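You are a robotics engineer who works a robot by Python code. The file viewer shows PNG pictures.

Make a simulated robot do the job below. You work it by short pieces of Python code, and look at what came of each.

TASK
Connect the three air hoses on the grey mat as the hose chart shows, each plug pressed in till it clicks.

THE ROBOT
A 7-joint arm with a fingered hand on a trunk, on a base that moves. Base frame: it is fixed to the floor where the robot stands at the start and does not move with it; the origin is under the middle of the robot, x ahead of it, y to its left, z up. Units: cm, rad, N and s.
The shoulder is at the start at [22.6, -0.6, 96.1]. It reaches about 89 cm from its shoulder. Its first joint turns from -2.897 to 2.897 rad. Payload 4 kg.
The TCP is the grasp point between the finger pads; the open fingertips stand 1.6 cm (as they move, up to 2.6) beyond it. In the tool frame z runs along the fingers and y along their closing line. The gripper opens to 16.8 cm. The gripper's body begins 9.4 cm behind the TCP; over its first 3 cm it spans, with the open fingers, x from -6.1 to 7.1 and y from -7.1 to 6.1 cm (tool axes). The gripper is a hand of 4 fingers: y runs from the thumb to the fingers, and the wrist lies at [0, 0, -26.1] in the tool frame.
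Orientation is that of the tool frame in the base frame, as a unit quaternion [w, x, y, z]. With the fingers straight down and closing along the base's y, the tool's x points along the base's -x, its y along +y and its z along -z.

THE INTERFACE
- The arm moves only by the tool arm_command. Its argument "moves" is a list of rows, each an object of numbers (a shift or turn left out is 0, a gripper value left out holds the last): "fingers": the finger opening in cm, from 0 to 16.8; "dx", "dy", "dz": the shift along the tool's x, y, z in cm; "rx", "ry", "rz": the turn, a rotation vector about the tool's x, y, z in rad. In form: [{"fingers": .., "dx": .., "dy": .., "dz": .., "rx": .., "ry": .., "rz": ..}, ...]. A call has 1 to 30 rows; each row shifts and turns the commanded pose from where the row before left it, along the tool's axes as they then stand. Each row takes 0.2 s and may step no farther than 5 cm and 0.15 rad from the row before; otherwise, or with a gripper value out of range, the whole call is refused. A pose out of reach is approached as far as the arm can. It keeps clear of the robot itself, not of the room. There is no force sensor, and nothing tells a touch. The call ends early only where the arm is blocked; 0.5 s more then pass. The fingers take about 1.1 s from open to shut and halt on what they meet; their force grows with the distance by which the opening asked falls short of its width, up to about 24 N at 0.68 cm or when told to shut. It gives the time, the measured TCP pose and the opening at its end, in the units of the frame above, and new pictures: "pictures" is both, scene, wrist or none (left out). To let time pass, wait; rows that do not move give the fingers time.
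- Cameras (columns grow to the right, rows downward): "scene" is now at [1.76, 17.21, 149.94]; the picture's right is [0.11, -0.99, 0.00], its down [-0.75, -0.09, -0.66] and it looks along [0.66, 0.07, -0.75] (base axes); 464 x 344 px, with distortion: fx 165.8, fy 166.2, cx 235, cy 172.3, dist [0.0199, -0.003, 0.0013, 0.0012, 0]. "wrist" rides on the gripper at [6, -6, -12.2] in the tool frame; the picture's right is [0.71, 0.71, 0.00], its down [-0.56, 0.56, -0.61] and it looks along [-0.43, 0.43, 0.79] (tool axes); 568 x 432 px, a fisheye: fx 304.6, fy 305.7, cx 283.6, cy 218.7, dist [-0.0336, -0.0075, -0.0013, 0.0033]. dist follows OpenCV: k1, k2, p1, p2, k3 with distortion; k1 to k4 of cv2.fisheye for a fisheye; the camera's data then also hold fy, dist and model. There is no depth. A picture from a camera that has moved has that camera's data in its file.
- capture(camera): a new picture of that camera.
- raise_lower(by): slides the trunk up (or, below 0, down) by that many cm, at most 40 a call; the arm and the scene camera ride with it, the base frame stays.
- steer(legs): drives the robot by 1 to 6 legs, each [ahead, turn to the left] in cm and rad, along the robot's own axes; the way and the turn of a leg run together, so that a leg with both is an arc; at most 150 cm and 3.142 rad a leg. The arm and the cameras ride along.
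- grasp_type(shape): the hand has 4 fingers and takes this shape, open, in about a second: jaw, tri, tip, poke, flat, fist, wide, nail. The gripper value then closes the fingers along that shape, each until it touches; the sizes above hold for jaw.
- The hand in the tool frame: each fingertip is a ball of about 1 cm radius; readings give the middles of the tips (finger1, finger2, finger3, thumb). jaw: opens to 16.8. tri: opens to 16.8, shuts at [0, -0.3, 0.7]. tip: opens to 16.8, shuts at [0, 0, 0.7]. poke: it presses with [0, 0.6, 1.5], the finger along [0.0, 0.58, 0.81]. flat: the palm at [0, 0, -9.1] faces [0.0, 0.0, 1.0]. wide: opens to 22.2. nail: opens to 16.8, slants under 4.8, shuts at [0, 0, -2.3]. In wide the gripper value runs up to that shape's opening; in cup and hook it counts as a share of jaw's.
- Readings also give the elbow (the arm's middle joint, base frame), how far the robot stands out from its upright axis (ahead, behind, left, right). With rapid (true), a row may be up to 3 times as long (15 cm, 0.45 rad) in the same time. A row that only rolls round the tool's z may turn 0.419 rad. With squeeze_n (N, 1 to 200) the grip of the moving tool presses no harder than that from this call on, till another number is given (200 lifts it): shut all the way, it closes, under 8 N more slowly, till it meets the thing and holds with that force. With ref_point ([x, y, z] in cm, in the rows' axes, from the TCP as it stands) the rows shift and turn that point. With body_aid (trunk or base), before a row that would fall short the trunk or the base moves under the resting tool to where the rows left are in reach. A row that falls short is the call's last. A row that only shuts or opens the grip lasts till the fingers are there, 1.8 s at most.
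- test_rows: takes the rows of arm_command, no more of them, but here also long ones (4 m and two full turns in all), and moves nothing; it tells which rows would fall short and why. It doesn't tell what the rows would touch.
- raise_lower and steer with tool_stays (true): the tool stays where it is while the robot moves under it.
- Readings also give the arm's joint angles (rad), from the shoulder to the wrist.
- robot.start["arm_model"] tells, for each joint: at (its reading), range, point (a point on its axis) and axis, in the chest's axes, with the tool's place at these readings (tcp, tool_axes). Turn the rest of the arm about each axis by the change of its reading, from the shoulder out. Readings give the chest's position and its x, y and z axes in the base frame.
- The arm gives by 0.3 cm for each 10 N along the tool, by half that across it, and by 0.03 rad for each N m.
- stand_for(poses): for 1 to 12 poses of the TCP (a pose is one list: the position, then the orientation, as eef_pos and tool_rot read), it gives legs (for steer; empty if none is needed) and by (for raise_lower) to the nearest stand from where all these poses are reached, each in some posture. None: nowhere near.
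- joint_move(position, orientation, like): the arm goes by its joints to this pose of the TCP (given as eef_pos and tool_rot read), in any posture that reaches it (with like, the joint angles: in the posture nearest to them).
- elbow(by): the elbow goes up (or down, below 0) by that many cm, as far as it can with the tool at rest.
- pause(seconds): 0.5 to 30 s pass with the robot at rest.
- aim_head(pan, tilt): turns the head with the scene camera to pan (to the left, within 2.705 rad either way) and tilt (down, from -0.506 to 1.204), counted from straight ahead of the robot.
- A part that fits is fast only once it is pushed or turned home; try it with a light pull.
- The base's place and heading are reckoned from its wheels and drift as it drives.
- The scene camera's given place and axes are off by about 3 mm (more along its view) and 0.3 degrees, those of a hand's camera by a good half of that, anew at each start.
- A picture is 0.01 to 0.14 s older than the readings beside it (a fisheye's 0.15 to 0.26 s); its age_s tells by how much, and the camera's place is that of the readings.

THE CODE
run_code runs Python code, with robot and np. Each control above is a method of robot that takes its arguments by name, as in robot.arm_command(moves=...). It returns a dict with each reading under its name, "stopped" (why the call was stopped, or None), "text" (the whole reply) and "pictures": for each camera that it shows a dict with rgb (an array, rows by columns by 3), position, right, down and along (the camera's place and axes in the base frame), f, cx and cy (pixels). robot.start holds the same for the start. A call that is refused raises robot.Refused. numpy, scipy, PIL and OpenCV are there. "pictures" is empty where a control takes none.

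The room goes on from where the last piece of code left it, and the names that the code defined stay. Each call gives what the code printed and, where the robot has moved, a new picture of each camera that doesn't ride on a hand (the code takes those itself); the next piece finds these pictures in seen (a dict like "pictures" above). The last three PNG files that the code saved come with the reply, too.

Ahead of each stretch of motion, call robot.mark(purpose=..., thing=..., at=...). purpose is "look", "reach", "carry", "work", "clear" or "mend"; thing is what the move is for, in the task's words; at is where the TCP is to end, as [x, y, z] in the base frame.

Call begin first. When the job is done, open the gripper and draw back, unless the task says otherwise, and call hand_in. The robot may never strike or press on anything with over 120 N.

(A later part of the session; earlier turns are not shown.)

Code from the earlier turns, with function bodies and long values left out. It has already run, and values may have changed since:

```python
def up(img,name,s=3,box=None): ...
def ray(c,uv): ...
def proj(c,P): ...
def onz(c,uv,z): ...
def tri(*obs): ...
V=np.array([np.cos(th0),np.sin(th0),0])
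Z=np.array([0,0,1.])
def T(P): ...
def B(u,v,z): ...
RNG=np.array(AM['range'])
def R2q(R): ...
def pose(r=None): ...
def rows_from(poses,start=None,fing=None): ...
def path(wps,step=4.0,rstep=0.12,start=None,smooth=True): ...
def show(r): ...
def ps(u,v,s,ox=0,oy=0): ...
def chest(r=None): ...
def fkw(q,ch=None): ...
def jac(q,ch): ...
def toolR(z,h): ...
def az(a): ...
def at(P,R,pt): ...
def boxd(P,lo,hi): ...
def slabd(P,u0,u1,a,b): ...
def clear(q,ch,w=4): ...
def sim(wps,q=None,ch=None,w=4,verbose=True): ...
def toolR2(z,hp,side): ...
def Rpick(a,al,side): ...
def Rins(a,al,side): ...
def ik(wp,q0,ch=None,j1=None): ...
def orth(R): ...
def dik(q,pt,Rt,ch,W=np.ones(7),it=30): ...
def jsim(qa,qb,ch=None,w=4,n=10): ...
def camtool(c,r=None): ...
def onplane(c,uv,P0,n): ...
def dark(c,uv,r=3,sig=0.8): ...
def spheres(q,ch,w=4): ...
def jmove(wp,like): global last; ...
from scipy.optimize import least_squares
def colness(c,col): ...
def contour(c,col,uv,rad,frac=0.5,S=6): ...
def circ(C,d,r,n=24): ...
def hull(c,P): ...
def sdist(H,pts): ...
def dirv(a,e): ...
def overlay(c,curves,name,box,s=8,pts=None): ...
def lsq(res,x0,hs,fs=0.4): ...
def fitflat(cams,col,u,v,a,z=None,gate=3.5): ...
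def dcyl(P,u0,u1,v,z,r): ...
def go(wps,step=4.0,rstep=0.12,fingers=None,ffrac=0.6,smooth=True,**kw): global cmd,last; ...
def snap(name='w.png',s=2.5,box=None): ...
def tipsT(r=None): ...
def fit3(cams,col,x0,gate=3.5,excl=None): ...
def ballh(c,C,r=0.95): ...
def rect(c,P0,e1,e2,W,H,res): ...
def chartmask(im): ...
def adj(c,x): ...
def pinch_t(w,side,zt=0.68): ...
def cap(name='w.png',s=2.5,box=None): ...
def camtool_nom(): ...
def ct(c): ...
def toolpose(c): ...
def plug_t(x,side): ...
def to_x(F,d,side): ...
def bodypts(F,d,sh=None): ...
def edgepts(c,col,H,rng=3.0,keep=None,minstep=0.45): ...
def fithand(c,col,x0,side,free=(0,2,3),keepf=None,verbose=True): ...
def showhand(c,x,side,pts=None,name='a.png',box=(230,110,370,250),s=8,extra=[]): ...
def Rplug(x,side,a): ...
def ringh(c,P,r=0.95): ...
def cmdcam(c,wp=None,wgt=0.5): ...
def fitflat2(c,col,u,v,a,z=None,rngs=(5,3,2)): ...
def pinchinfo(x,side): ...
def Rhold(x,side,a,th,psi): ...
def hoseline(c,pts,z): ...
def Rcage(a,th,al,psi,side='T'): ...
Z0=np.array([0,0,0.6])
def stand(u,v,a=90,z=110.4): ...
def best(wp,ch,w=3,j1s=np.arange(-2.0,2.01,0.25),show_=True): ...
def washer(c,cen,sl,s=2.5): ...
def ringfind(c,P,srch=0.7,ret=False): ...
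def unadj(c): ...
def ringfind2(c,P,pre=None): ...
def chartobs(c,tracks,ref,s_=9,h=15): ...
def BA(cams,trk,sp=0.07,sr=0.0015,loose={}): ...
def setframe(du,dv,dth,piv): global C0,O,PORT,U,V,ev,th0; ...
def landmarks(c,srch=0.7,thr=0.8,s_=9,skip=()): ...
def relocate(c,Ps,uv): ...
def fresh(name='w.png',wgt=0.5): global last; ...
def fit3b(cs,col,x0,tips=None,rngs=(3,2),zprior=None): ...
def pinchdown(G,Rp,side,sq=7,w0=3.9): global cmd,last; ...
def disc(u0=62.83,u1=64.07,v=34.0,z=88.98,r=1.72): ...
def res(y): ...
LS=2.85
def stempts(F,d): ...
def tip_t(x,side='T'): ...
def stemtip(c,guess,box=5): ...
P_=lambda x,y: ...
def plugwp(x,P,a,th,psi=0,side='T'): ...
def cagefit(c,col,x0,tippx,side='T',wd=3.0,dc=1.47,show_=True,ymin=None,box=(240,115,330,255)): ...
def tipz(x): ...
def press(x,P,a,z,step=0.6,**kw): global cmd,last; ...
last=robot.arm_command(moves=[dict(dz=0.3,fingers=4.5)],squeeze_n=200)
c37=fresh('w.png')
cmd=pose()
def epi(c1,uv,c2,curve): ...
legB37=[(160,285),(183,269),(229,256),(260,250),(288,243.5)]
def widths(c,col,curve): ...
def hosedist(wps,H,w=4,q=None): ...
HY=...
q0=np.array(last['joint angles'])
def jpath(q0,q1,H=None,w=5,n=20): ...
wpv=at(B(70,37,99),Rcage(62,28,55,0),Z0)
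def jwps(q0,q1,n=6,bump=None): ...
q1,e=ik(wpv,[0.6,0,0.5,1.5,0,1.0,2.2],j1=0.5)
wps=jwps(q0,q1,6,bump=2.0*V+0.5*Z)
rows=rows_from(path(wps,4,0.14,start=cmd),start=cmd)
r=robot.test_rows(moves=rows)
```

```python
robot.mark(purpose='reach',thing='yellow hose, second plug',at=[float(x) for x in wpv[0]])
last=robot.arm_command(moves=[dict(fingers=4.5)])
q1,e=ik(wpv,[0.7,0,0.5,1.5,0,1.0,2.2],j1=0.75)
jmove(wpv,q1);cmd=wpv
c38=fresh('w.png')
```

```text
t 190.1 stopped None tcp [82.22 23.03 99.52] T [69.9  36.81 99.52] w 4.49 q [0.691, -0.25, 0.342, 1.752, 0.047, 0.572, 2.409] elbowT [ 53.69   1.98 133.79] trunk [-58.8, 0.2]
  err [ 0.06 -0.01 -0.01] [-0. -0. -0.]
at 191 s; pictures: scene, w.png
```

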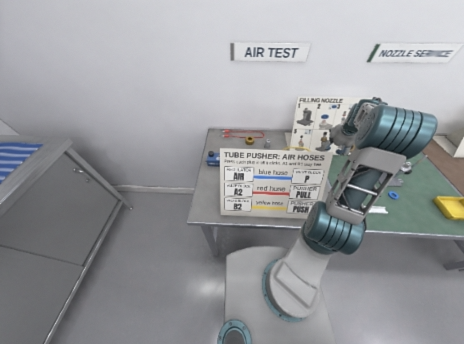

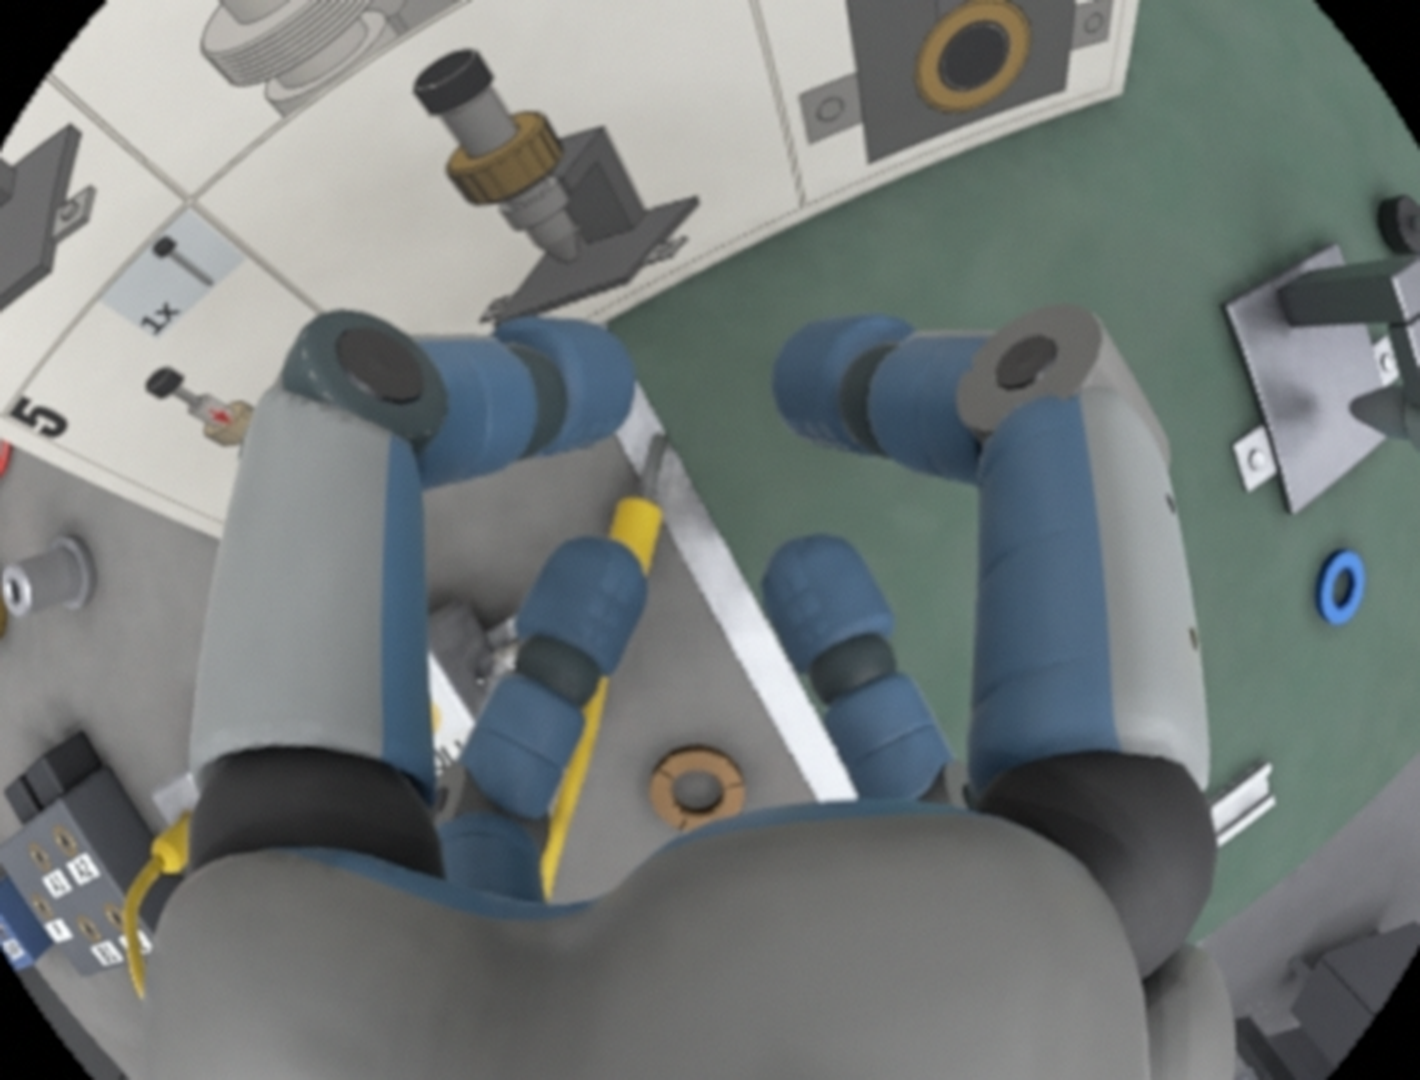

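```python
up(c38['rgb'],'b.png',10,(210,150,300,260))
c37=adj(c37,np.zeros(6))
tipB=onz(c38,np.array([265,173.5]),86.55);print('tip',T(tipB))
print(tri((c38,np.array([255.5,203.5])),(c37,np.array([307.0,239.5]))),T(tri((c38,np.array([255.5,203.5])),(c37,np.array([307.0,239.5])))[0]))
for uv in [(239.5,278),(234,298),(227,320),(219,350)]: print(epi(c38,uv,c37,legB37))
```

```text
tip [68.99 38.26 86.55]
(array([80.51, 25.03, 90.08]), [array([3.1, 6.2]), array([ 3.7, -0.7])]) [67.4  35.98 90.08]
(np.float64(0.4), array([64.06, 32.47, 93.16]))
(np.float64(0.7000000000000001), array([63.16, 31.57, 94.04]))
(np.float64(0.0), array([62.11, 30.57, 95.03]))
(np.float64(0.5), array([60.74, 29.15, 96.3 ]))
at 191 s; pictures: b.png
```

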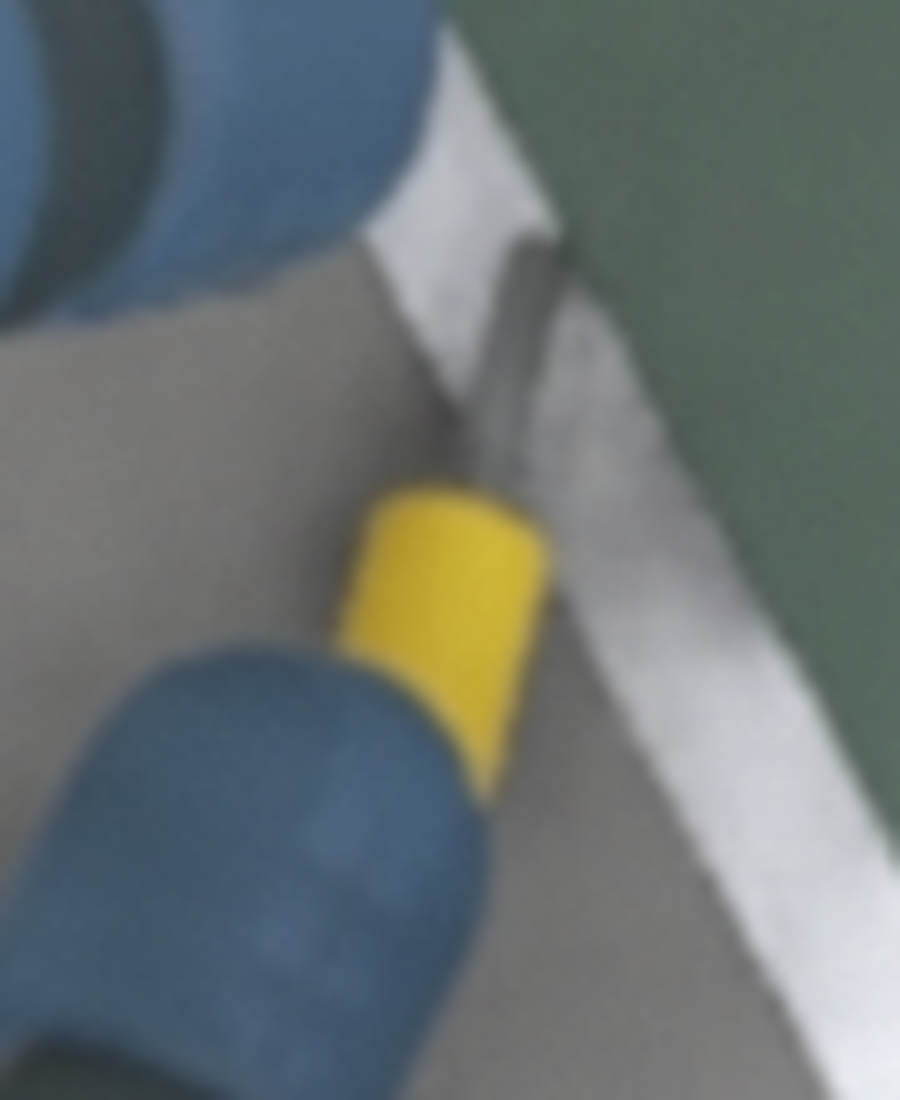

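```python
def fitfree(c,col,y0,tipuv=None,tipz=None,keep=None,box=None,wz=10,name='a.png',s=10,extra=None):
    "y: front face u,v,z, azimuth, pitch down"
    y=np.array(y0,float)
    for rng in (4.0,2.5,2.0):
        F,d=B(*y[:3]),dirv(y[3],-y[4]);pts=edgepts(c,col,hull(c,bodypts(F,d)),rng,keep)
        def res(y):
            F,d=B(*y[:3]),dirv(y[3],-y[4]);r=[sdist(hull(c,bodypts(F,d)),pts)*0.5]
            if tipuv is not None: r.append(2*(proj(c,F+LS*d)-tipuv))
            if tipz is not None: r.append([wz*((F+LS*d)[2]-tipz)])
            if extra is not None: r.append(extra(F,d))
            return np.concatenate(r)
        s_=least_squares(res,y,x_scale=[.1,.1,.1,2,2],jac=lambda y:np.array([(res(y+h)-res(y-h))/(2*h.sum()) for h in np.diag([.01,.01,.01,.2,.2])]).T,loss='soft_l1');y=s_.x
    F,d=B(*y[:3]),dirv(y[3],-y[4]);print('plug',y,'tip',T(F+LS*d),'rear',T(F-2.95*d),'res %.2f'%np.std(s_.fun),len(pts))
    m=proj(c,F);box=box or (int(m[0]-45),int(m[1]-50),int(m[0]+45),int(m[1]+60))
    overlay(c,[hull(c,bodypts(F,d)),hull(c,stempts(F,d))],name,box,s,pts)
    return y
fing=lambda p:np.hypot(p[0]-236,p[1]-236.5)>24.5 and p[1]<228
yB=fitfree(c38,'y',[67.3,36.3,87.7,48,25],np.array([263.6,174.0]),86.5,keep=fing)
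```

```text
plug [67.2  36.44 87.92 48.14 29.85] tip [68.85 38.28 86.5 ] rear [65.49 34.54 89.39] res 0.11 56
at 191 s; pictures: a.png
```

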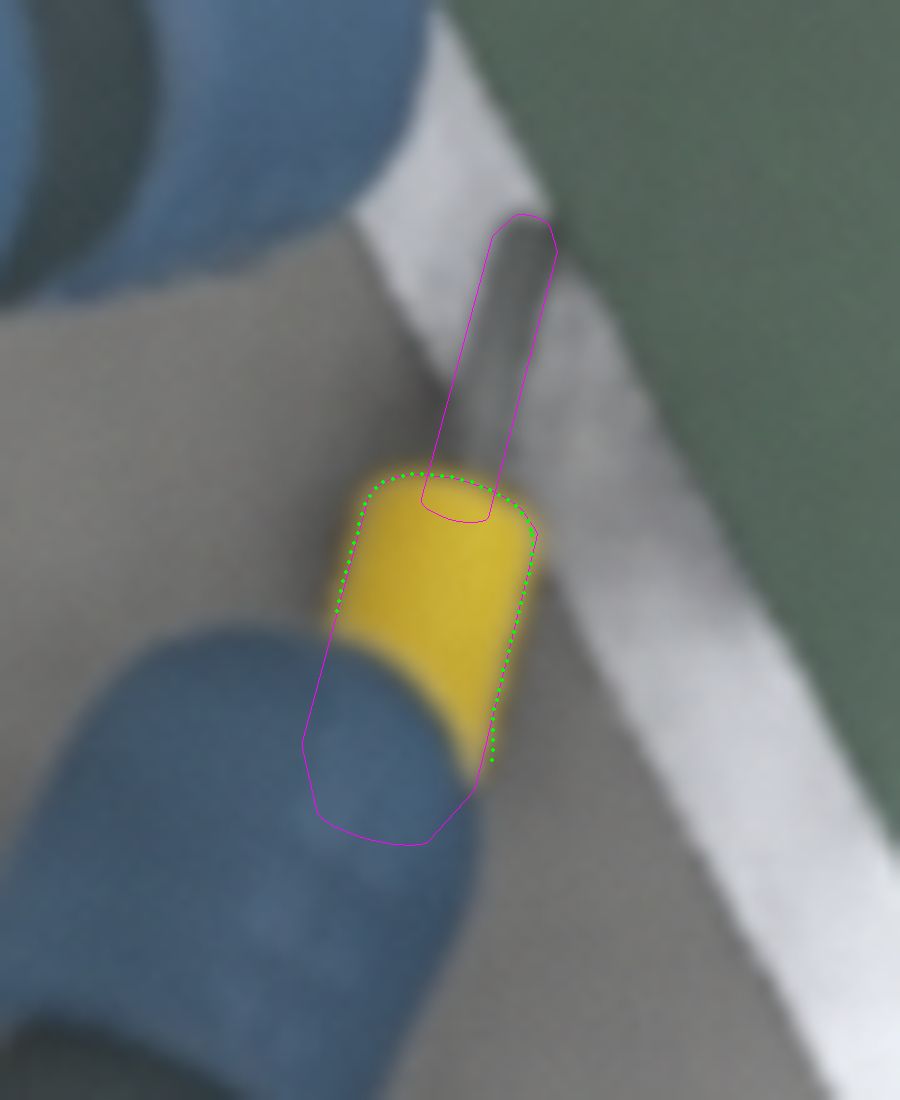

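```python
for m,w,w2 in widths(c38,'y',[(236,290),(232,304),(227,320),(223,334),(219,350)]): d=0.62*305/w2;print(m,w,round(w2,1),'dist %.1f'%d,T(c38['position']+d*ray(c38,m)))
HY=[(43.3,34.4,94),(46.5,33.3,99.4),(49.4,30.9,102.4),(52.5,27.7,103.2),(55,23,102),(57.5,22,99),(59.5,27.5,95.5),(63.2,32,91.7),(65.5,34.5,89.4)]
Rh=Rcage(50,35,50,0)
wps=[at(B(64.9,33.9,95.6),Rh,Z0),at(B(63.2,32.0,91.8),Rh,Z0)]
sim(wps,w=4);print(hosedist(wps[:1],HY,4),hosedist(wps,HY[:7],4))
```

```text
[234.69 297.2 ] 5.75 5.8 dist 32.8 [59.81 28.53 85.06]
[229.28 311.93] 7.25 7.5 dist 25.1 [61.55 30.12 92.52]
[224.57 326.88] 7.25 8.0 dist 23.6 [61.34 29.9  94.46]
[220.42 341.85] 6.5 6.8 dist 27.7 [58.83 27.57 91.82]
[64.8  33.78 96.18] q [ 0.6  -0.24  0.38  1.75  0.14  0.77  2.63] err 0.01 marg 0.37 [(4.0, 'pusher', 'dist'), (6.5, 'chart1', 'J5'), (8.3, 'washer', 'dist')] sh [47.34 -8.37]
[63.1  31.88 92.38] q [ 0.59 -0.27  0.37  1.91  0.13  0.61  2.68] err 0.01 marg 0.32 [(0.0, 'pusher', 'dist'), (3.7, 'chart1', 'J6'), (4.3, 'washer', 'dist')] sh [47.32 -8.36]
(np.float64(3.1), 'dist', array([61.61, 30.07, 93.33]), array([64.8 , 33.78, 96.18])) (np.float64(2.3), 'prox', array([58.93, 25.93, 96.5 ]), array([63.1 , 31.88, 92.38]))
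at 191 s; pictures: none, as the robot has not moved
```

```python
robot.mark(purpose='reach',thing='yellow hose, second plug',at=[float(x) for x in wps[0][0]])
go(wps[:1],step=2.5,rstep=0.09,fingers=4.0)
c39=fresh('w.png')
```

```text
t 192.3 stopped None tcp [77.64 26.69 96.11] T [64.78 33.96 96.11] w 4.13 q [0.585, -0.232, 0.379, 1.749, 0.14, 0.764, 2.63] elbowT [ 51.42   4.33 133.7 ] trunk [-58.8, 0.2]
  errT [-0.02  0.18 -0.07] [-2. -1. -1.] tips [[2.94, 0.03, 0.66], [-0.04, 2.88, 0.62], [-2.85, 0.01, 0.58], [-0.03, -2.95, 0.57]]
at 193 s; pictures: scene, w.png
```

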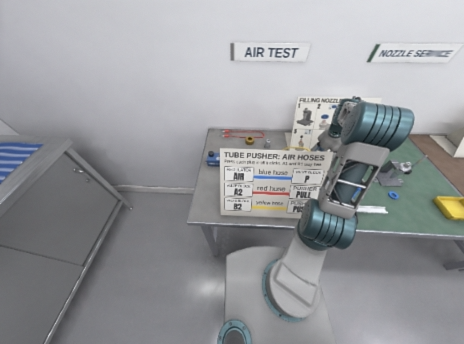

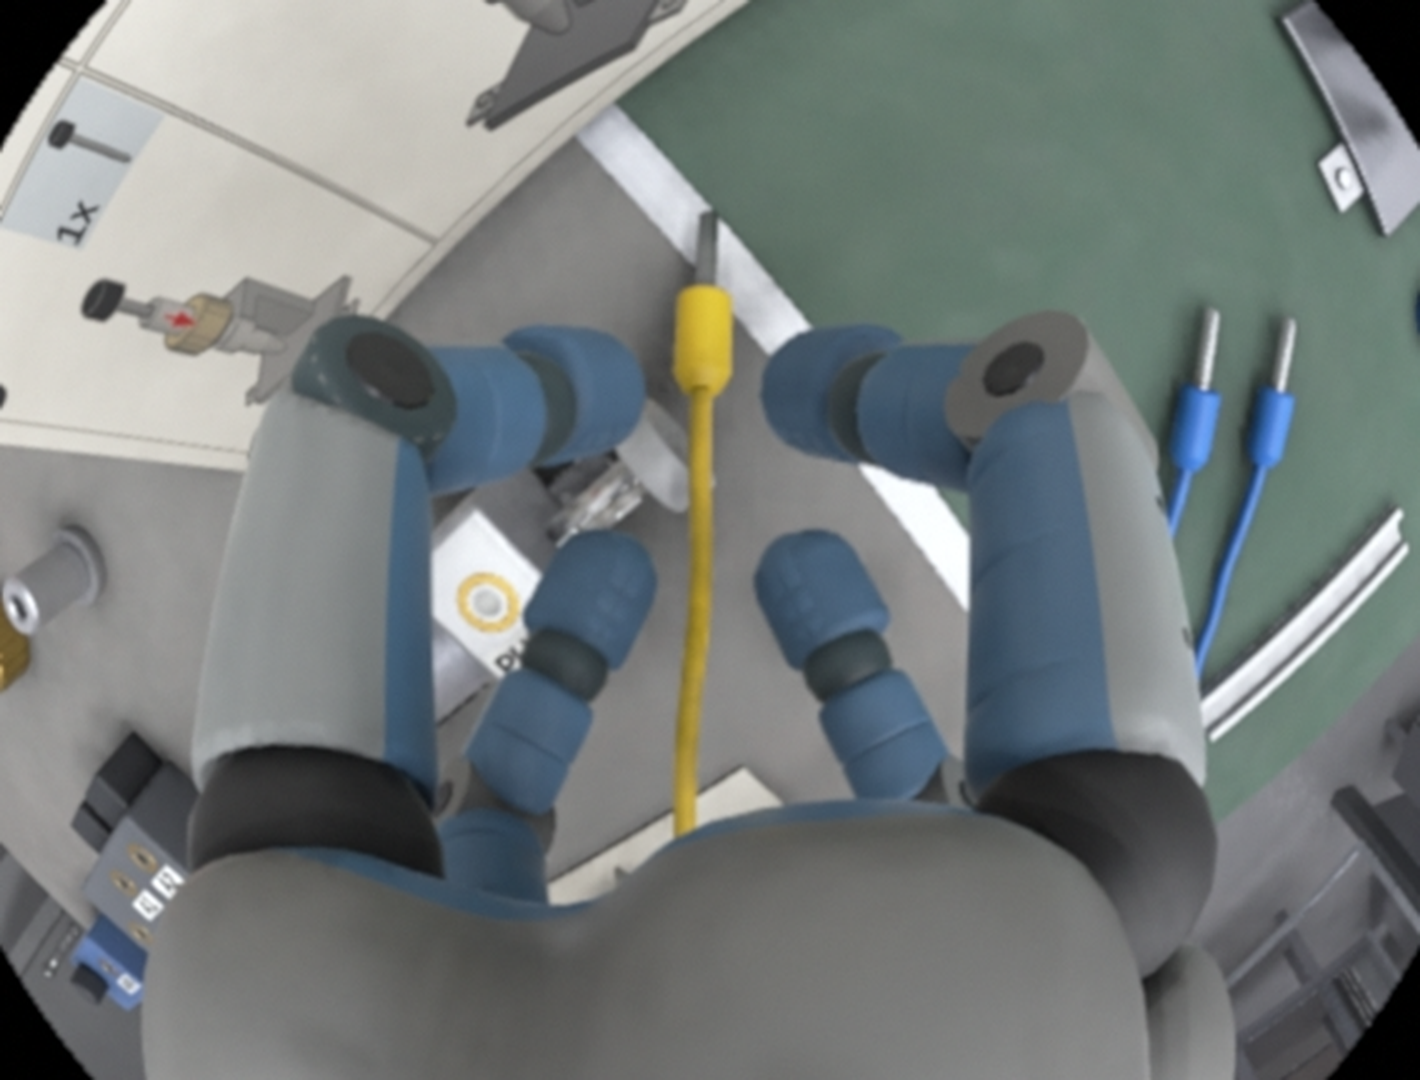

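```python
yB=fitfree(c39,'y',yB,np.array([283.5,85.5]),86.5)
W39=widths(c39,'y',[(280,160),(280,180),(280,200),(280,220),(280,240),(278,260),(275,280),(274,300),(273,325)])
cur39=[m for m,w,w2 in W39]
for m,w,w2 in W39: d=0.63*305/w2;print(m,w,round(w2,1),'dist %.1f'%d,T(c39['position']+d*ray(c39,m)))
W38=widths(c38,'y',[(240,274),(237,286),(232,304),(227,320),(223,334),(219,350)])
for m,w,w2 in W38: print(m,epi(c38,m,c39,cur39))
```

```text
plug [67.15 36.47 87.95 47.22 30.19] tip [68.82 38.28 86.52] rear [65.42 34.6  89.43] res 0.12 109
[280.19 170.  ] 8.0 7.8 dist 24.7 [64.25 33.25 86.16]
[279.89 190.  ] 7.75 7.8 dist 24.7 [63.22 32.06 86.54]
[280.18 210.  ] 8.0 8.1 dist 23.7 [62.49 31.16 88.03]
[280.07 230.  ] 7.75 7.9 dist 24.4 [61.39 29.87 88.05]
[279.17 250.02] 8.0 8.1 dist 23.9 [60.57 29.   89.2 ]
[276.97 270.07] 8.5 8.4 dist 23.0 [59.88 28.42 90.73]
[274.9  290.02] 8.5 8.3 dist 23.3 [58.86 27.46 91.38]
[273.82 312.51] 8.5 8.5 dist 22.6 [58.2  26.78 92.93]
[238.61 280.03] (np.float64(0.0), array([62.51, 31.16, 88.92]))
[235.39 295.25] (np.float64(0.30000000000000004), array([61.68, 30.21, 89.54]))
[229.28 311.93] (np.float64(0.2), array([61.47, 30.05, 92.32]))
[224.57 326.88] (np.float64(0.2), array([60.55, 29.19, 92.84]))
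[220.42 341.85] (np.float64(0.0), array([59.5 , 28.17, 93.06]))
at 193 s; pictures: a.png
```

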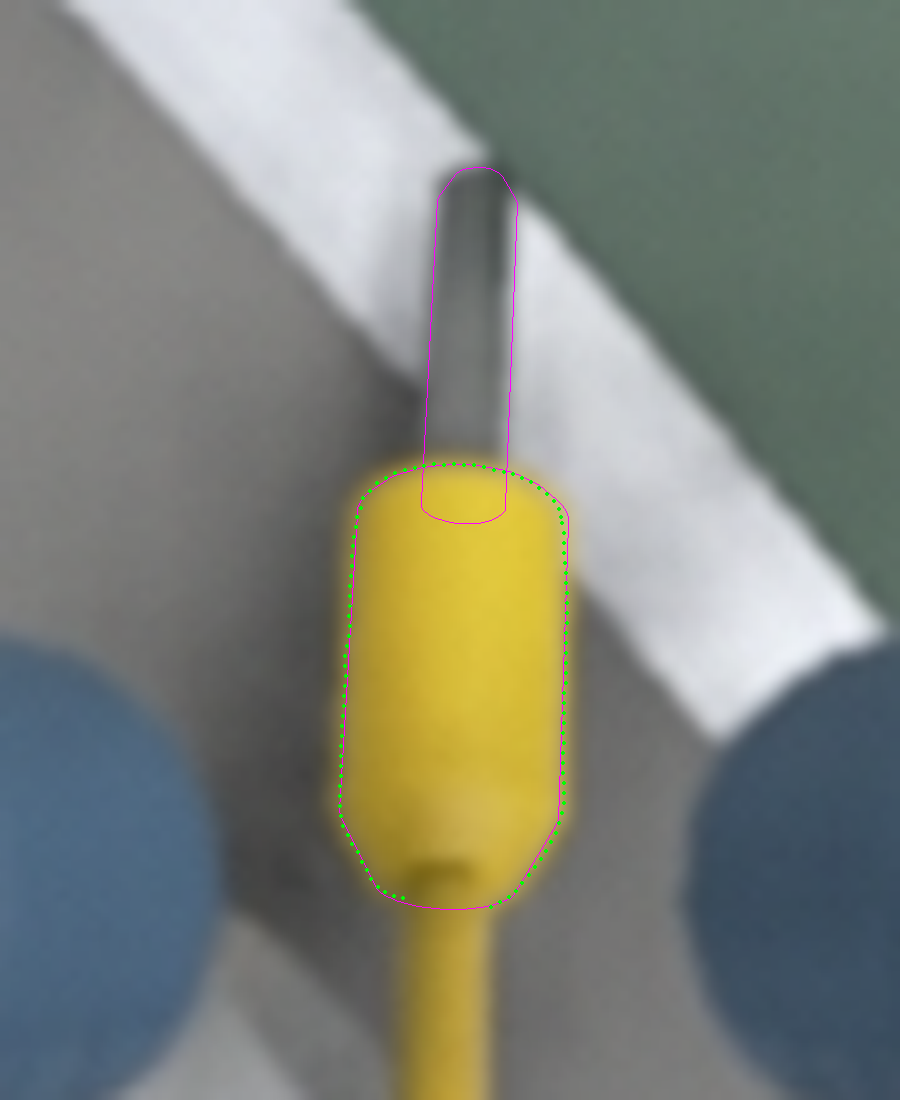

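```python
Rh=Rcage(60,30,45,0)
wps=[at(B(63.75,32.85,93.0),Rh,Z0),at(B(63.45,32.3,91.3),Rh,Z0)]
sim(wps,w=2.5)
ps_=path(wps,1.0,0.06,start=cmd);zs=[(p+R@Z0)[2] for p,R in ps_];print(np.round(zs,2))
fg=[None if z>93.2 else (3.4 if z>92.2 else (2.9 if z>91.5 else 2.4)) for z in zs];print(fg)
robot.mark(purpose='reach',thing='yellow hose, second plug',at=[float(x) for x in wps[-1][0]])
rows=rows_from(ps_,start=cmd,fing=fg)+[dict(fingers=1.2)]
last=robot.arm_command(moves=rows,squeeze_n=6);cmd=wps[-1];show(last);print(last['fingertips'],T(pose()[0])-T(cmd[0]))
c40=fresh('w.png')
```

```text
[63.67 32.72 93.58] q [ 0.62 -0.26  0.37  1.86  0.06  0.65  2.51] err 0.01 marg 0.39 [(1.6, 'pusher', 'dist'), (4.6, 'chart1', 'J5'), (5.8, 'washer', 'dist')] sh [47.74 -8.64]
[63.37 32.17 91.88] q [ 0.63 -0.27  0.39  1.91  0.06  0.59  2.51] err 0.00 marg 0.49 [(-0.0, 'pusher', 'dist'), (3.3, 'chart1', 'J5'), (4.1, 'washer', 'dist')] sh [47.77 -8.66]
[95.18 94.35 93.52 92.66 91.75 91.3 ]
[None, None, None, 3.4, 2.9, 2.4]
t 195.4 stopped None tcp [75.4  27.27 92.05] T [63.4  32.1  92.05] w 1.19 q [0.661, -0.314, 0.389, 1.901, 0.066, 0.593, 2.524] elbowT [ 52.18   3.72 133.53] trunk [-58.8, 0.2]
[[1.46, -0.04, 0.58], [0.04, 1.56, 0.68], [-1.53, 0.03, 0.61], [0.07, -1.4, 0.6]] [ 0.03 -0.06  0.17]
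at 196 s; pictures: scene, w.png
```

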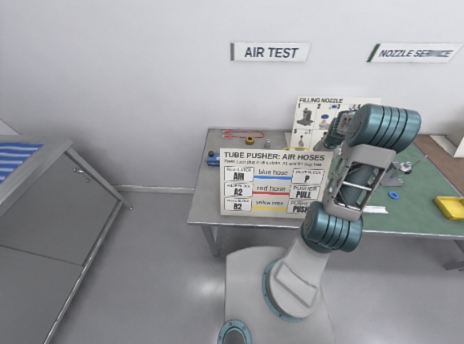

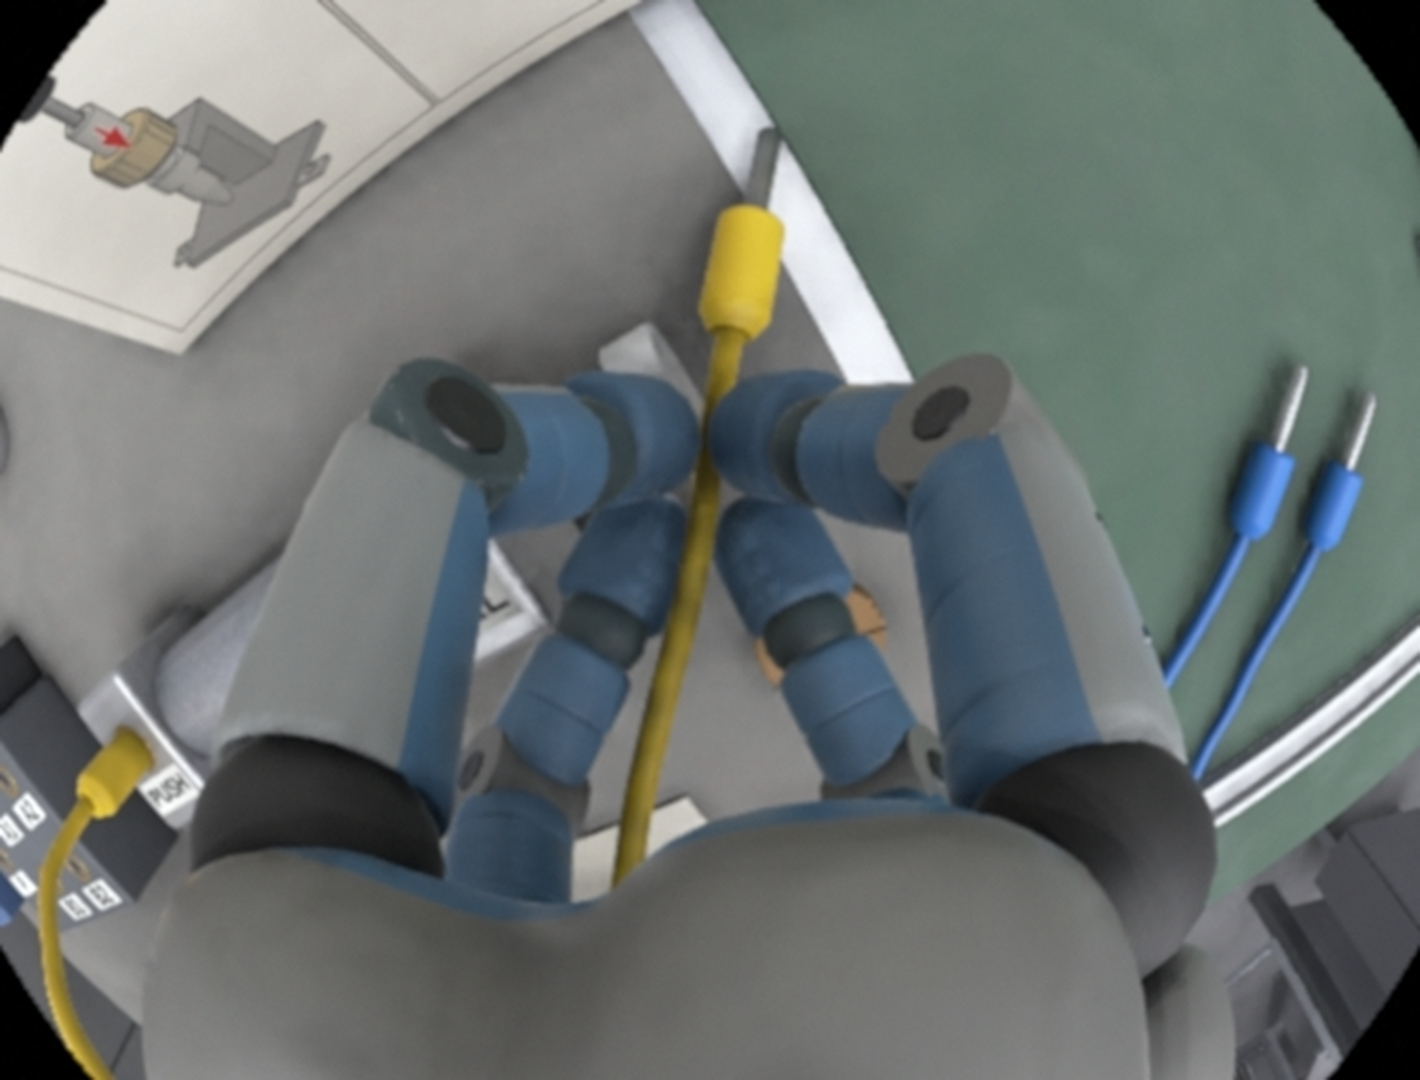

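```python
wps=[at(B(65.3,32.1,91.8),Rcage(66,34,50,0),Z0),at(B(67.3,32.5,91.2),Rcage(72,38,56,0),Z0)]
robot.mark(purpose='reach',thing='yellow hose, second plug',at=[float(x) for x in wps[-1][0]])
go(wps,step=1.0,rstep=0.05)
c41=fresh('w.png')
```

```text
t 197.6 stopped None tcp [77.02 23.71 91.7 ] T [67.31 32.26 91.7 ] w 1.11 q [0.759, -0.298, 0.421, 1.876, -0.04, 0.531, 2.276] elbowT [ 55.14   2.63 132.97] trunk [-58.8, 0.2]
  errT [ 0.07 -0.07 -0.07] [ 4. -1. -3.] tips [[1.46, -0.04, 0.58], [0.07, 1.61, 0.72], [-1.7, 0.01, 0.68], [0.03, -1.62, 0.71]]
at 198 s; pictures: scene, w.png
```

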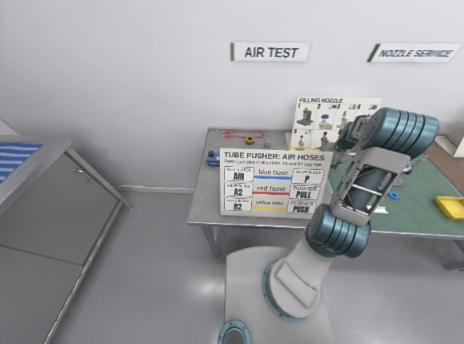

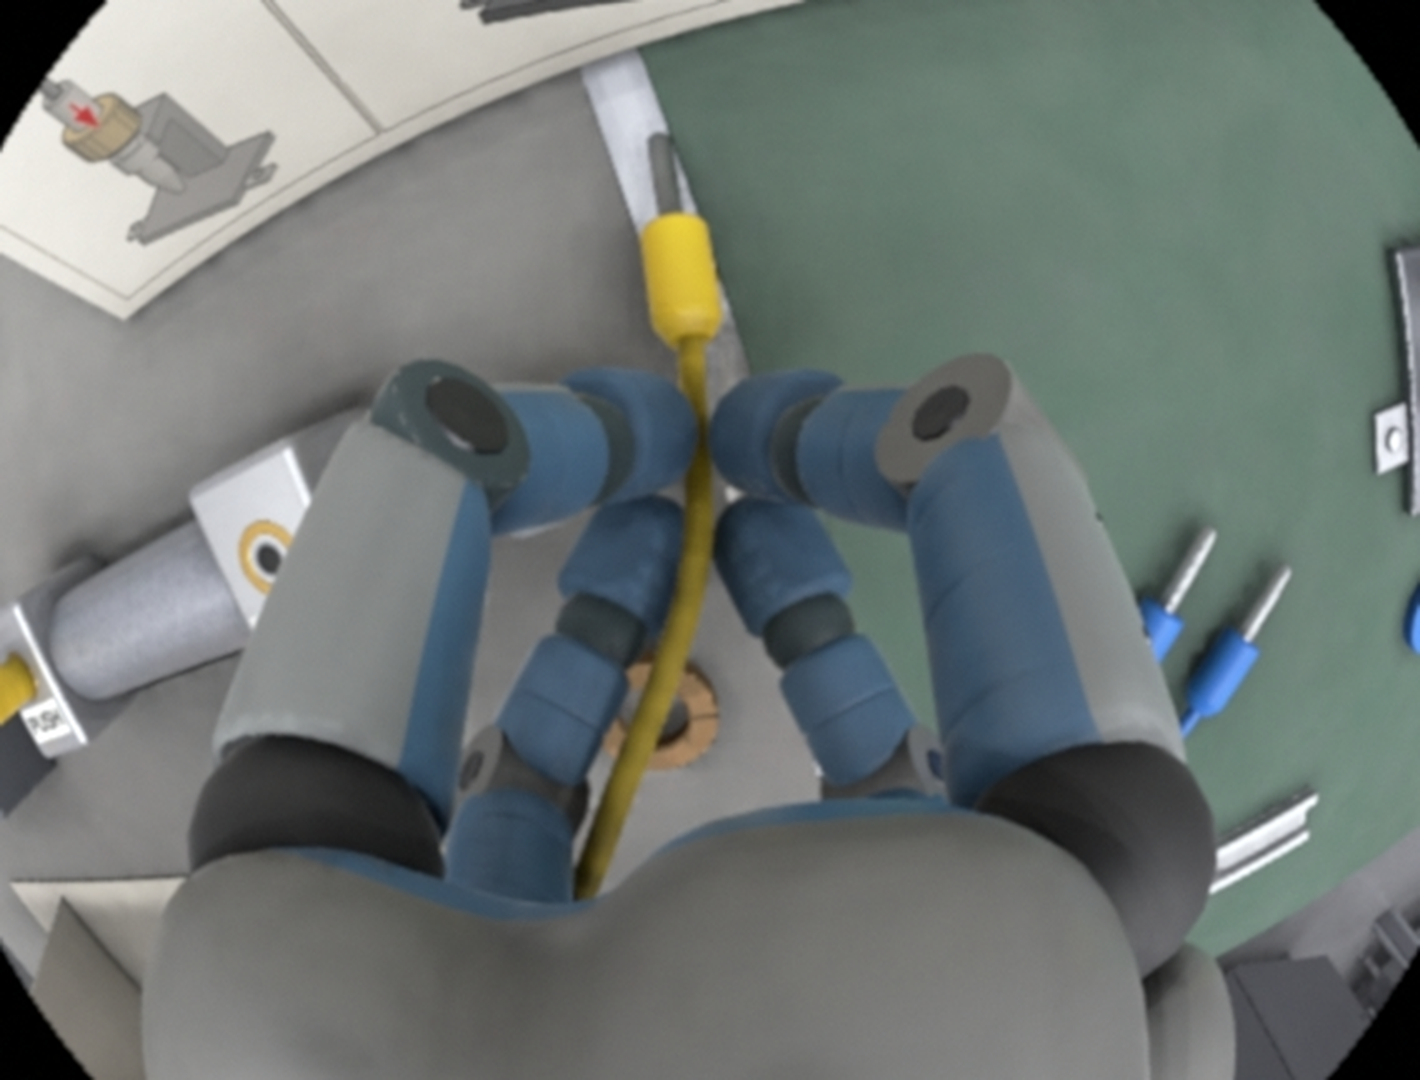

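```python
yB=fitfree(c41,'y',[68.6,37.8,88.0,82,30],np.array([263,54.0]),86.5)
p,R=pose();G=p+R@Z0;F,d=B(*yB[:3]),dirv(yB[3],-yB[4]);print(T(G),'ring behind front',(F-G)@d,'off',T(F-d*((F-G)@d))-T(G))
print(T(onz(c41,np.array([243,23.]),86.4)))
```

```text
plug [68.34 37.97 87.76 81.11 25.23] tip [68.74 40.52 86.55] rear [67.93 35.34 89.02] res 0.12 132
[67.31 32.43 91.14] ring behind front 6.533004502587089 off [ 0.12 -0.3  -0.59]
[68.22 43.13 86.4 ]
at 198 s; pictures: a.png
```

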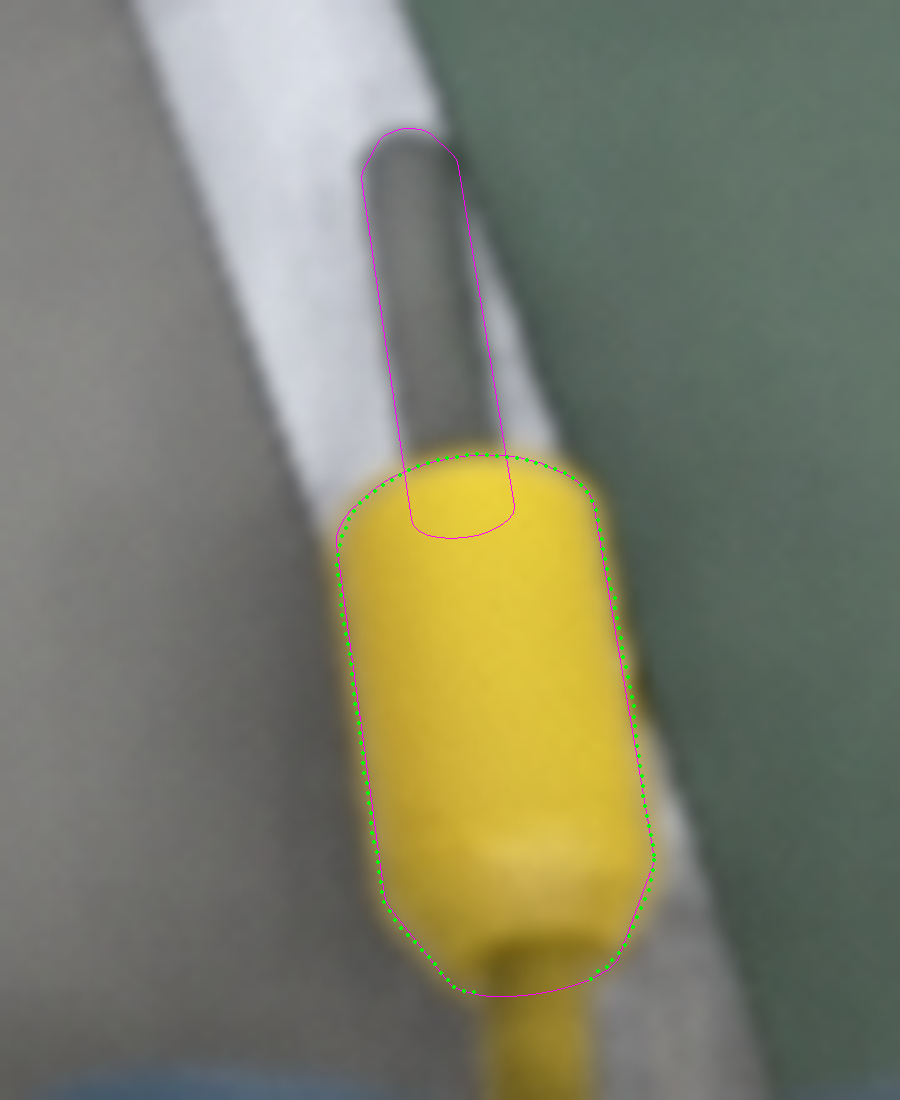

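```python
wp=at(B(67.55,35.3,90.1),Rcage(72,33,56,0),Z0)
ps_=path([wp],1.2,0.05,start=cmd)
robot.mark(purpose='reach',thing='yellow hose, second plug',at=[float(x) for x in wp[0]])
last=robot.arm_command(moves=rows_from(ps_,start=cmd,fing=[1.65]*len(ps_)));cmd=wp;print(last['fingertips'])
c42=fresh('w.png')
```

```text
[[1.65, 0.02, 0.69], [0.06, 1.74, 0.77], [-1.6, 0.02, 0.64], [-0.02, -1.77, 0.66]]
at 200 s; pictures: scene, w.png
```

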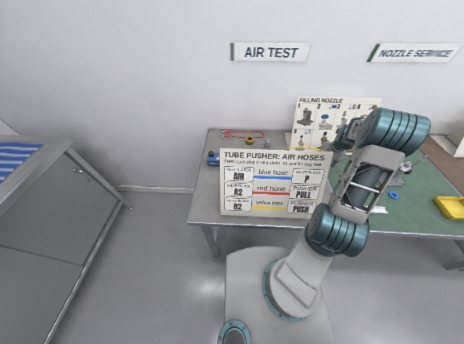

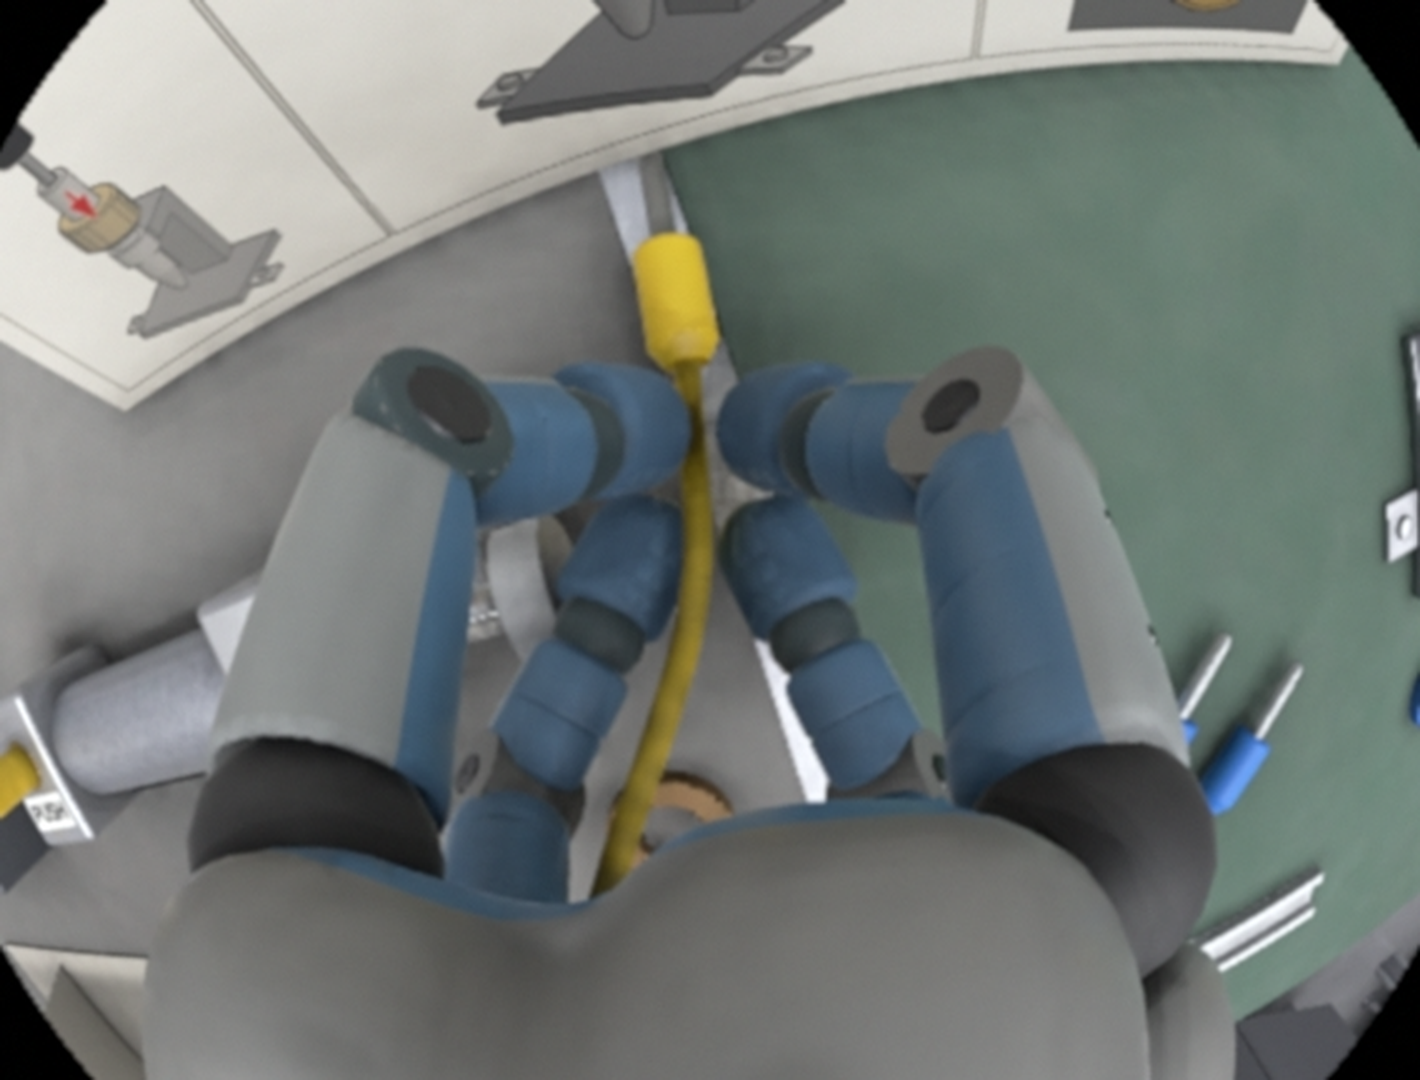

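```python
yB=fitfree(c42,'y',[68.4,40.6,87.6,81,22],None,86.55,name='b.png')
wp=at(B(67.75,37.9,89.85),Rcage(75,32,56,0),Z0)
ps_=path([wp],1.0,0.05,start=cmd)
robot.mark(purpose='reach',thing='yellow hose, second plug',at=[float(x) for x in wp[0]])
last=robot.arm_command(moves=rows_from(ps_,start=cmd));cmd=wp;print(last['fingertips'])
c43=fresh('w.png')
```

```text
plug [68.43 40.35 87.8  82.37 26.56] tip [68.77 42.88 86.53] rear [68.08 37.73 89.12] res 0.11 137
[[1.65, 0.02, 0.69], [0.06, 1.74, 0.77], [-1.92, -0.06, 0.7], [-0.02, -1.77, 0.66]]
at 202 s; pictures: scene, b.png, w.png
```

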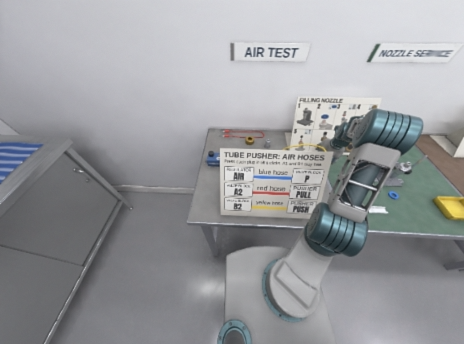

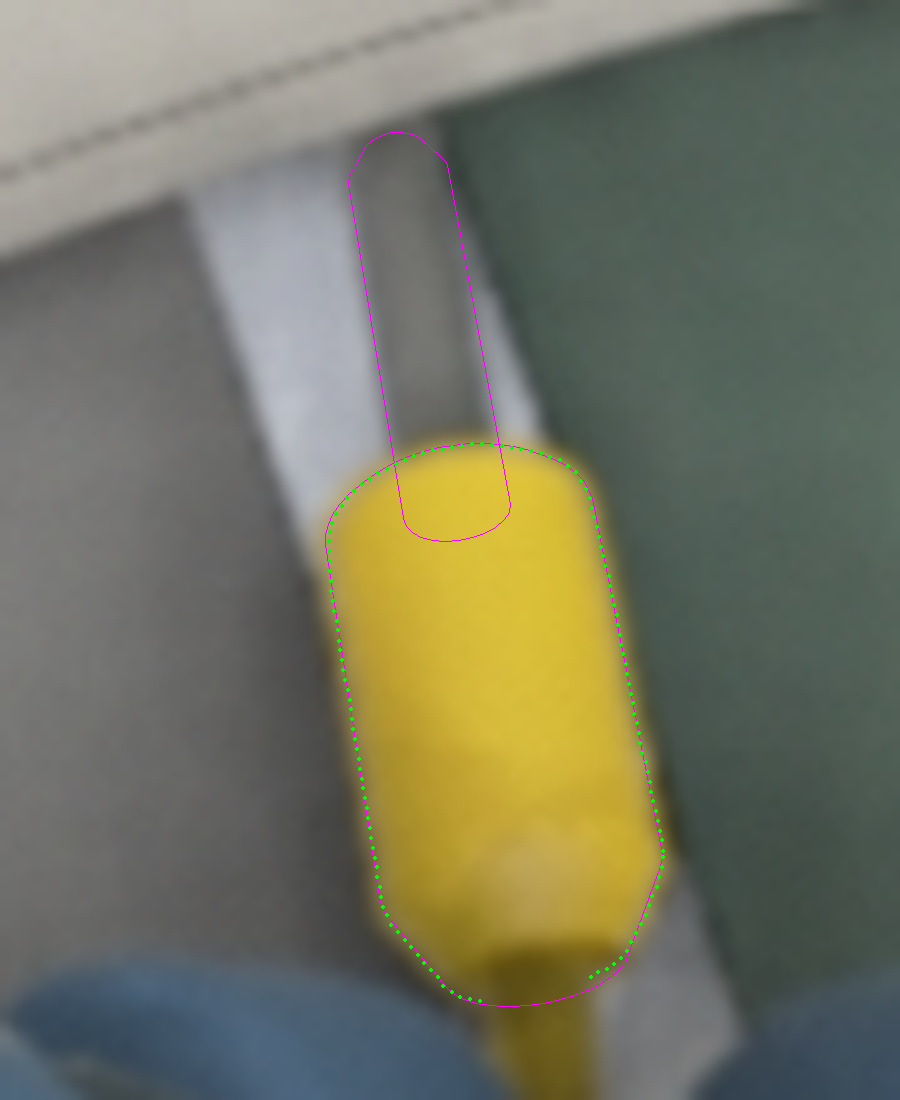

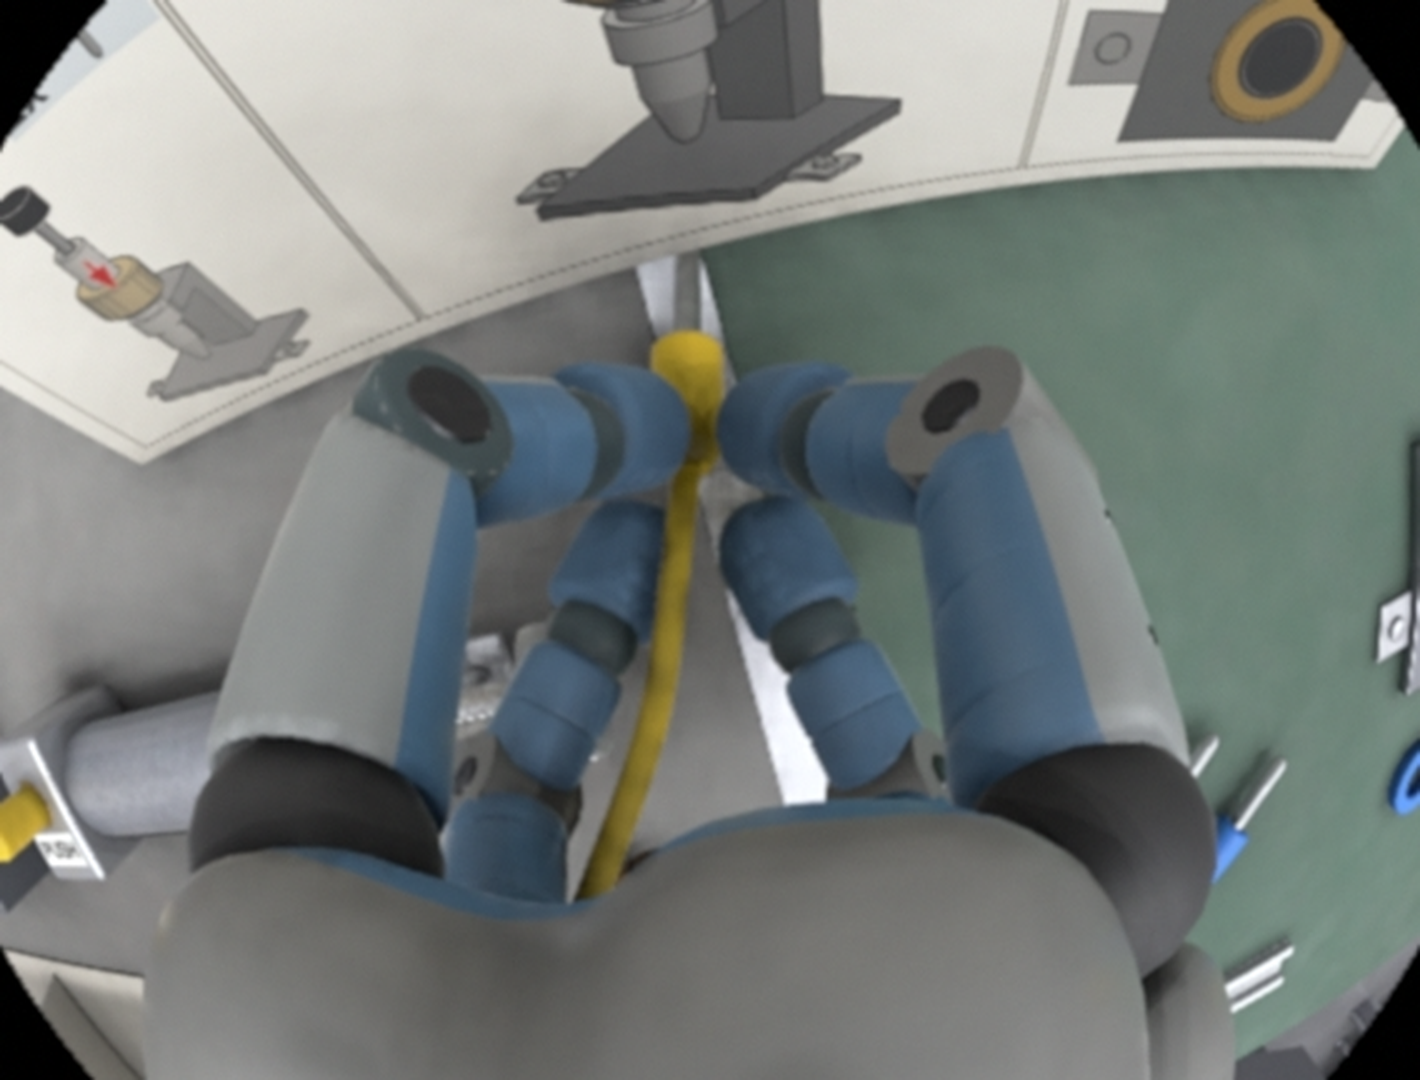

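```python
yB=fitfree(c43,'y',[68.5,40.6,87.8,78,27],None,86.55,keep=lambda p:p[1]<147 or (p[1]>180 and False),extra=lambda F,d:5*(T(F+LS*d)[:2]-np.array([68.75,43.05])),box=(235,90,320,220),s=8)
p,R=pose();G=p+R@Z0;F,d=B(*yB[:3]),dirv(yB[3],-yB[4]);print(T(G),'ring behind front',(F-G)@d,'off',T(F-d*((F-G)@d))-T(G),T(p)-T(cmd[0]))
```

```text
plug [68.22 40.74 88.14 76.81 33.98] tip [68.76 43.04 86.55] rear [67.66 38.36 89.79] res 0.05 48
[67.72 37.78 89.97] ring behind front 3.504476621826686 off [-0.17  0.13  0.13] [-0.02 -0.12  0.12]
at 202 s; pictures: a.png
```

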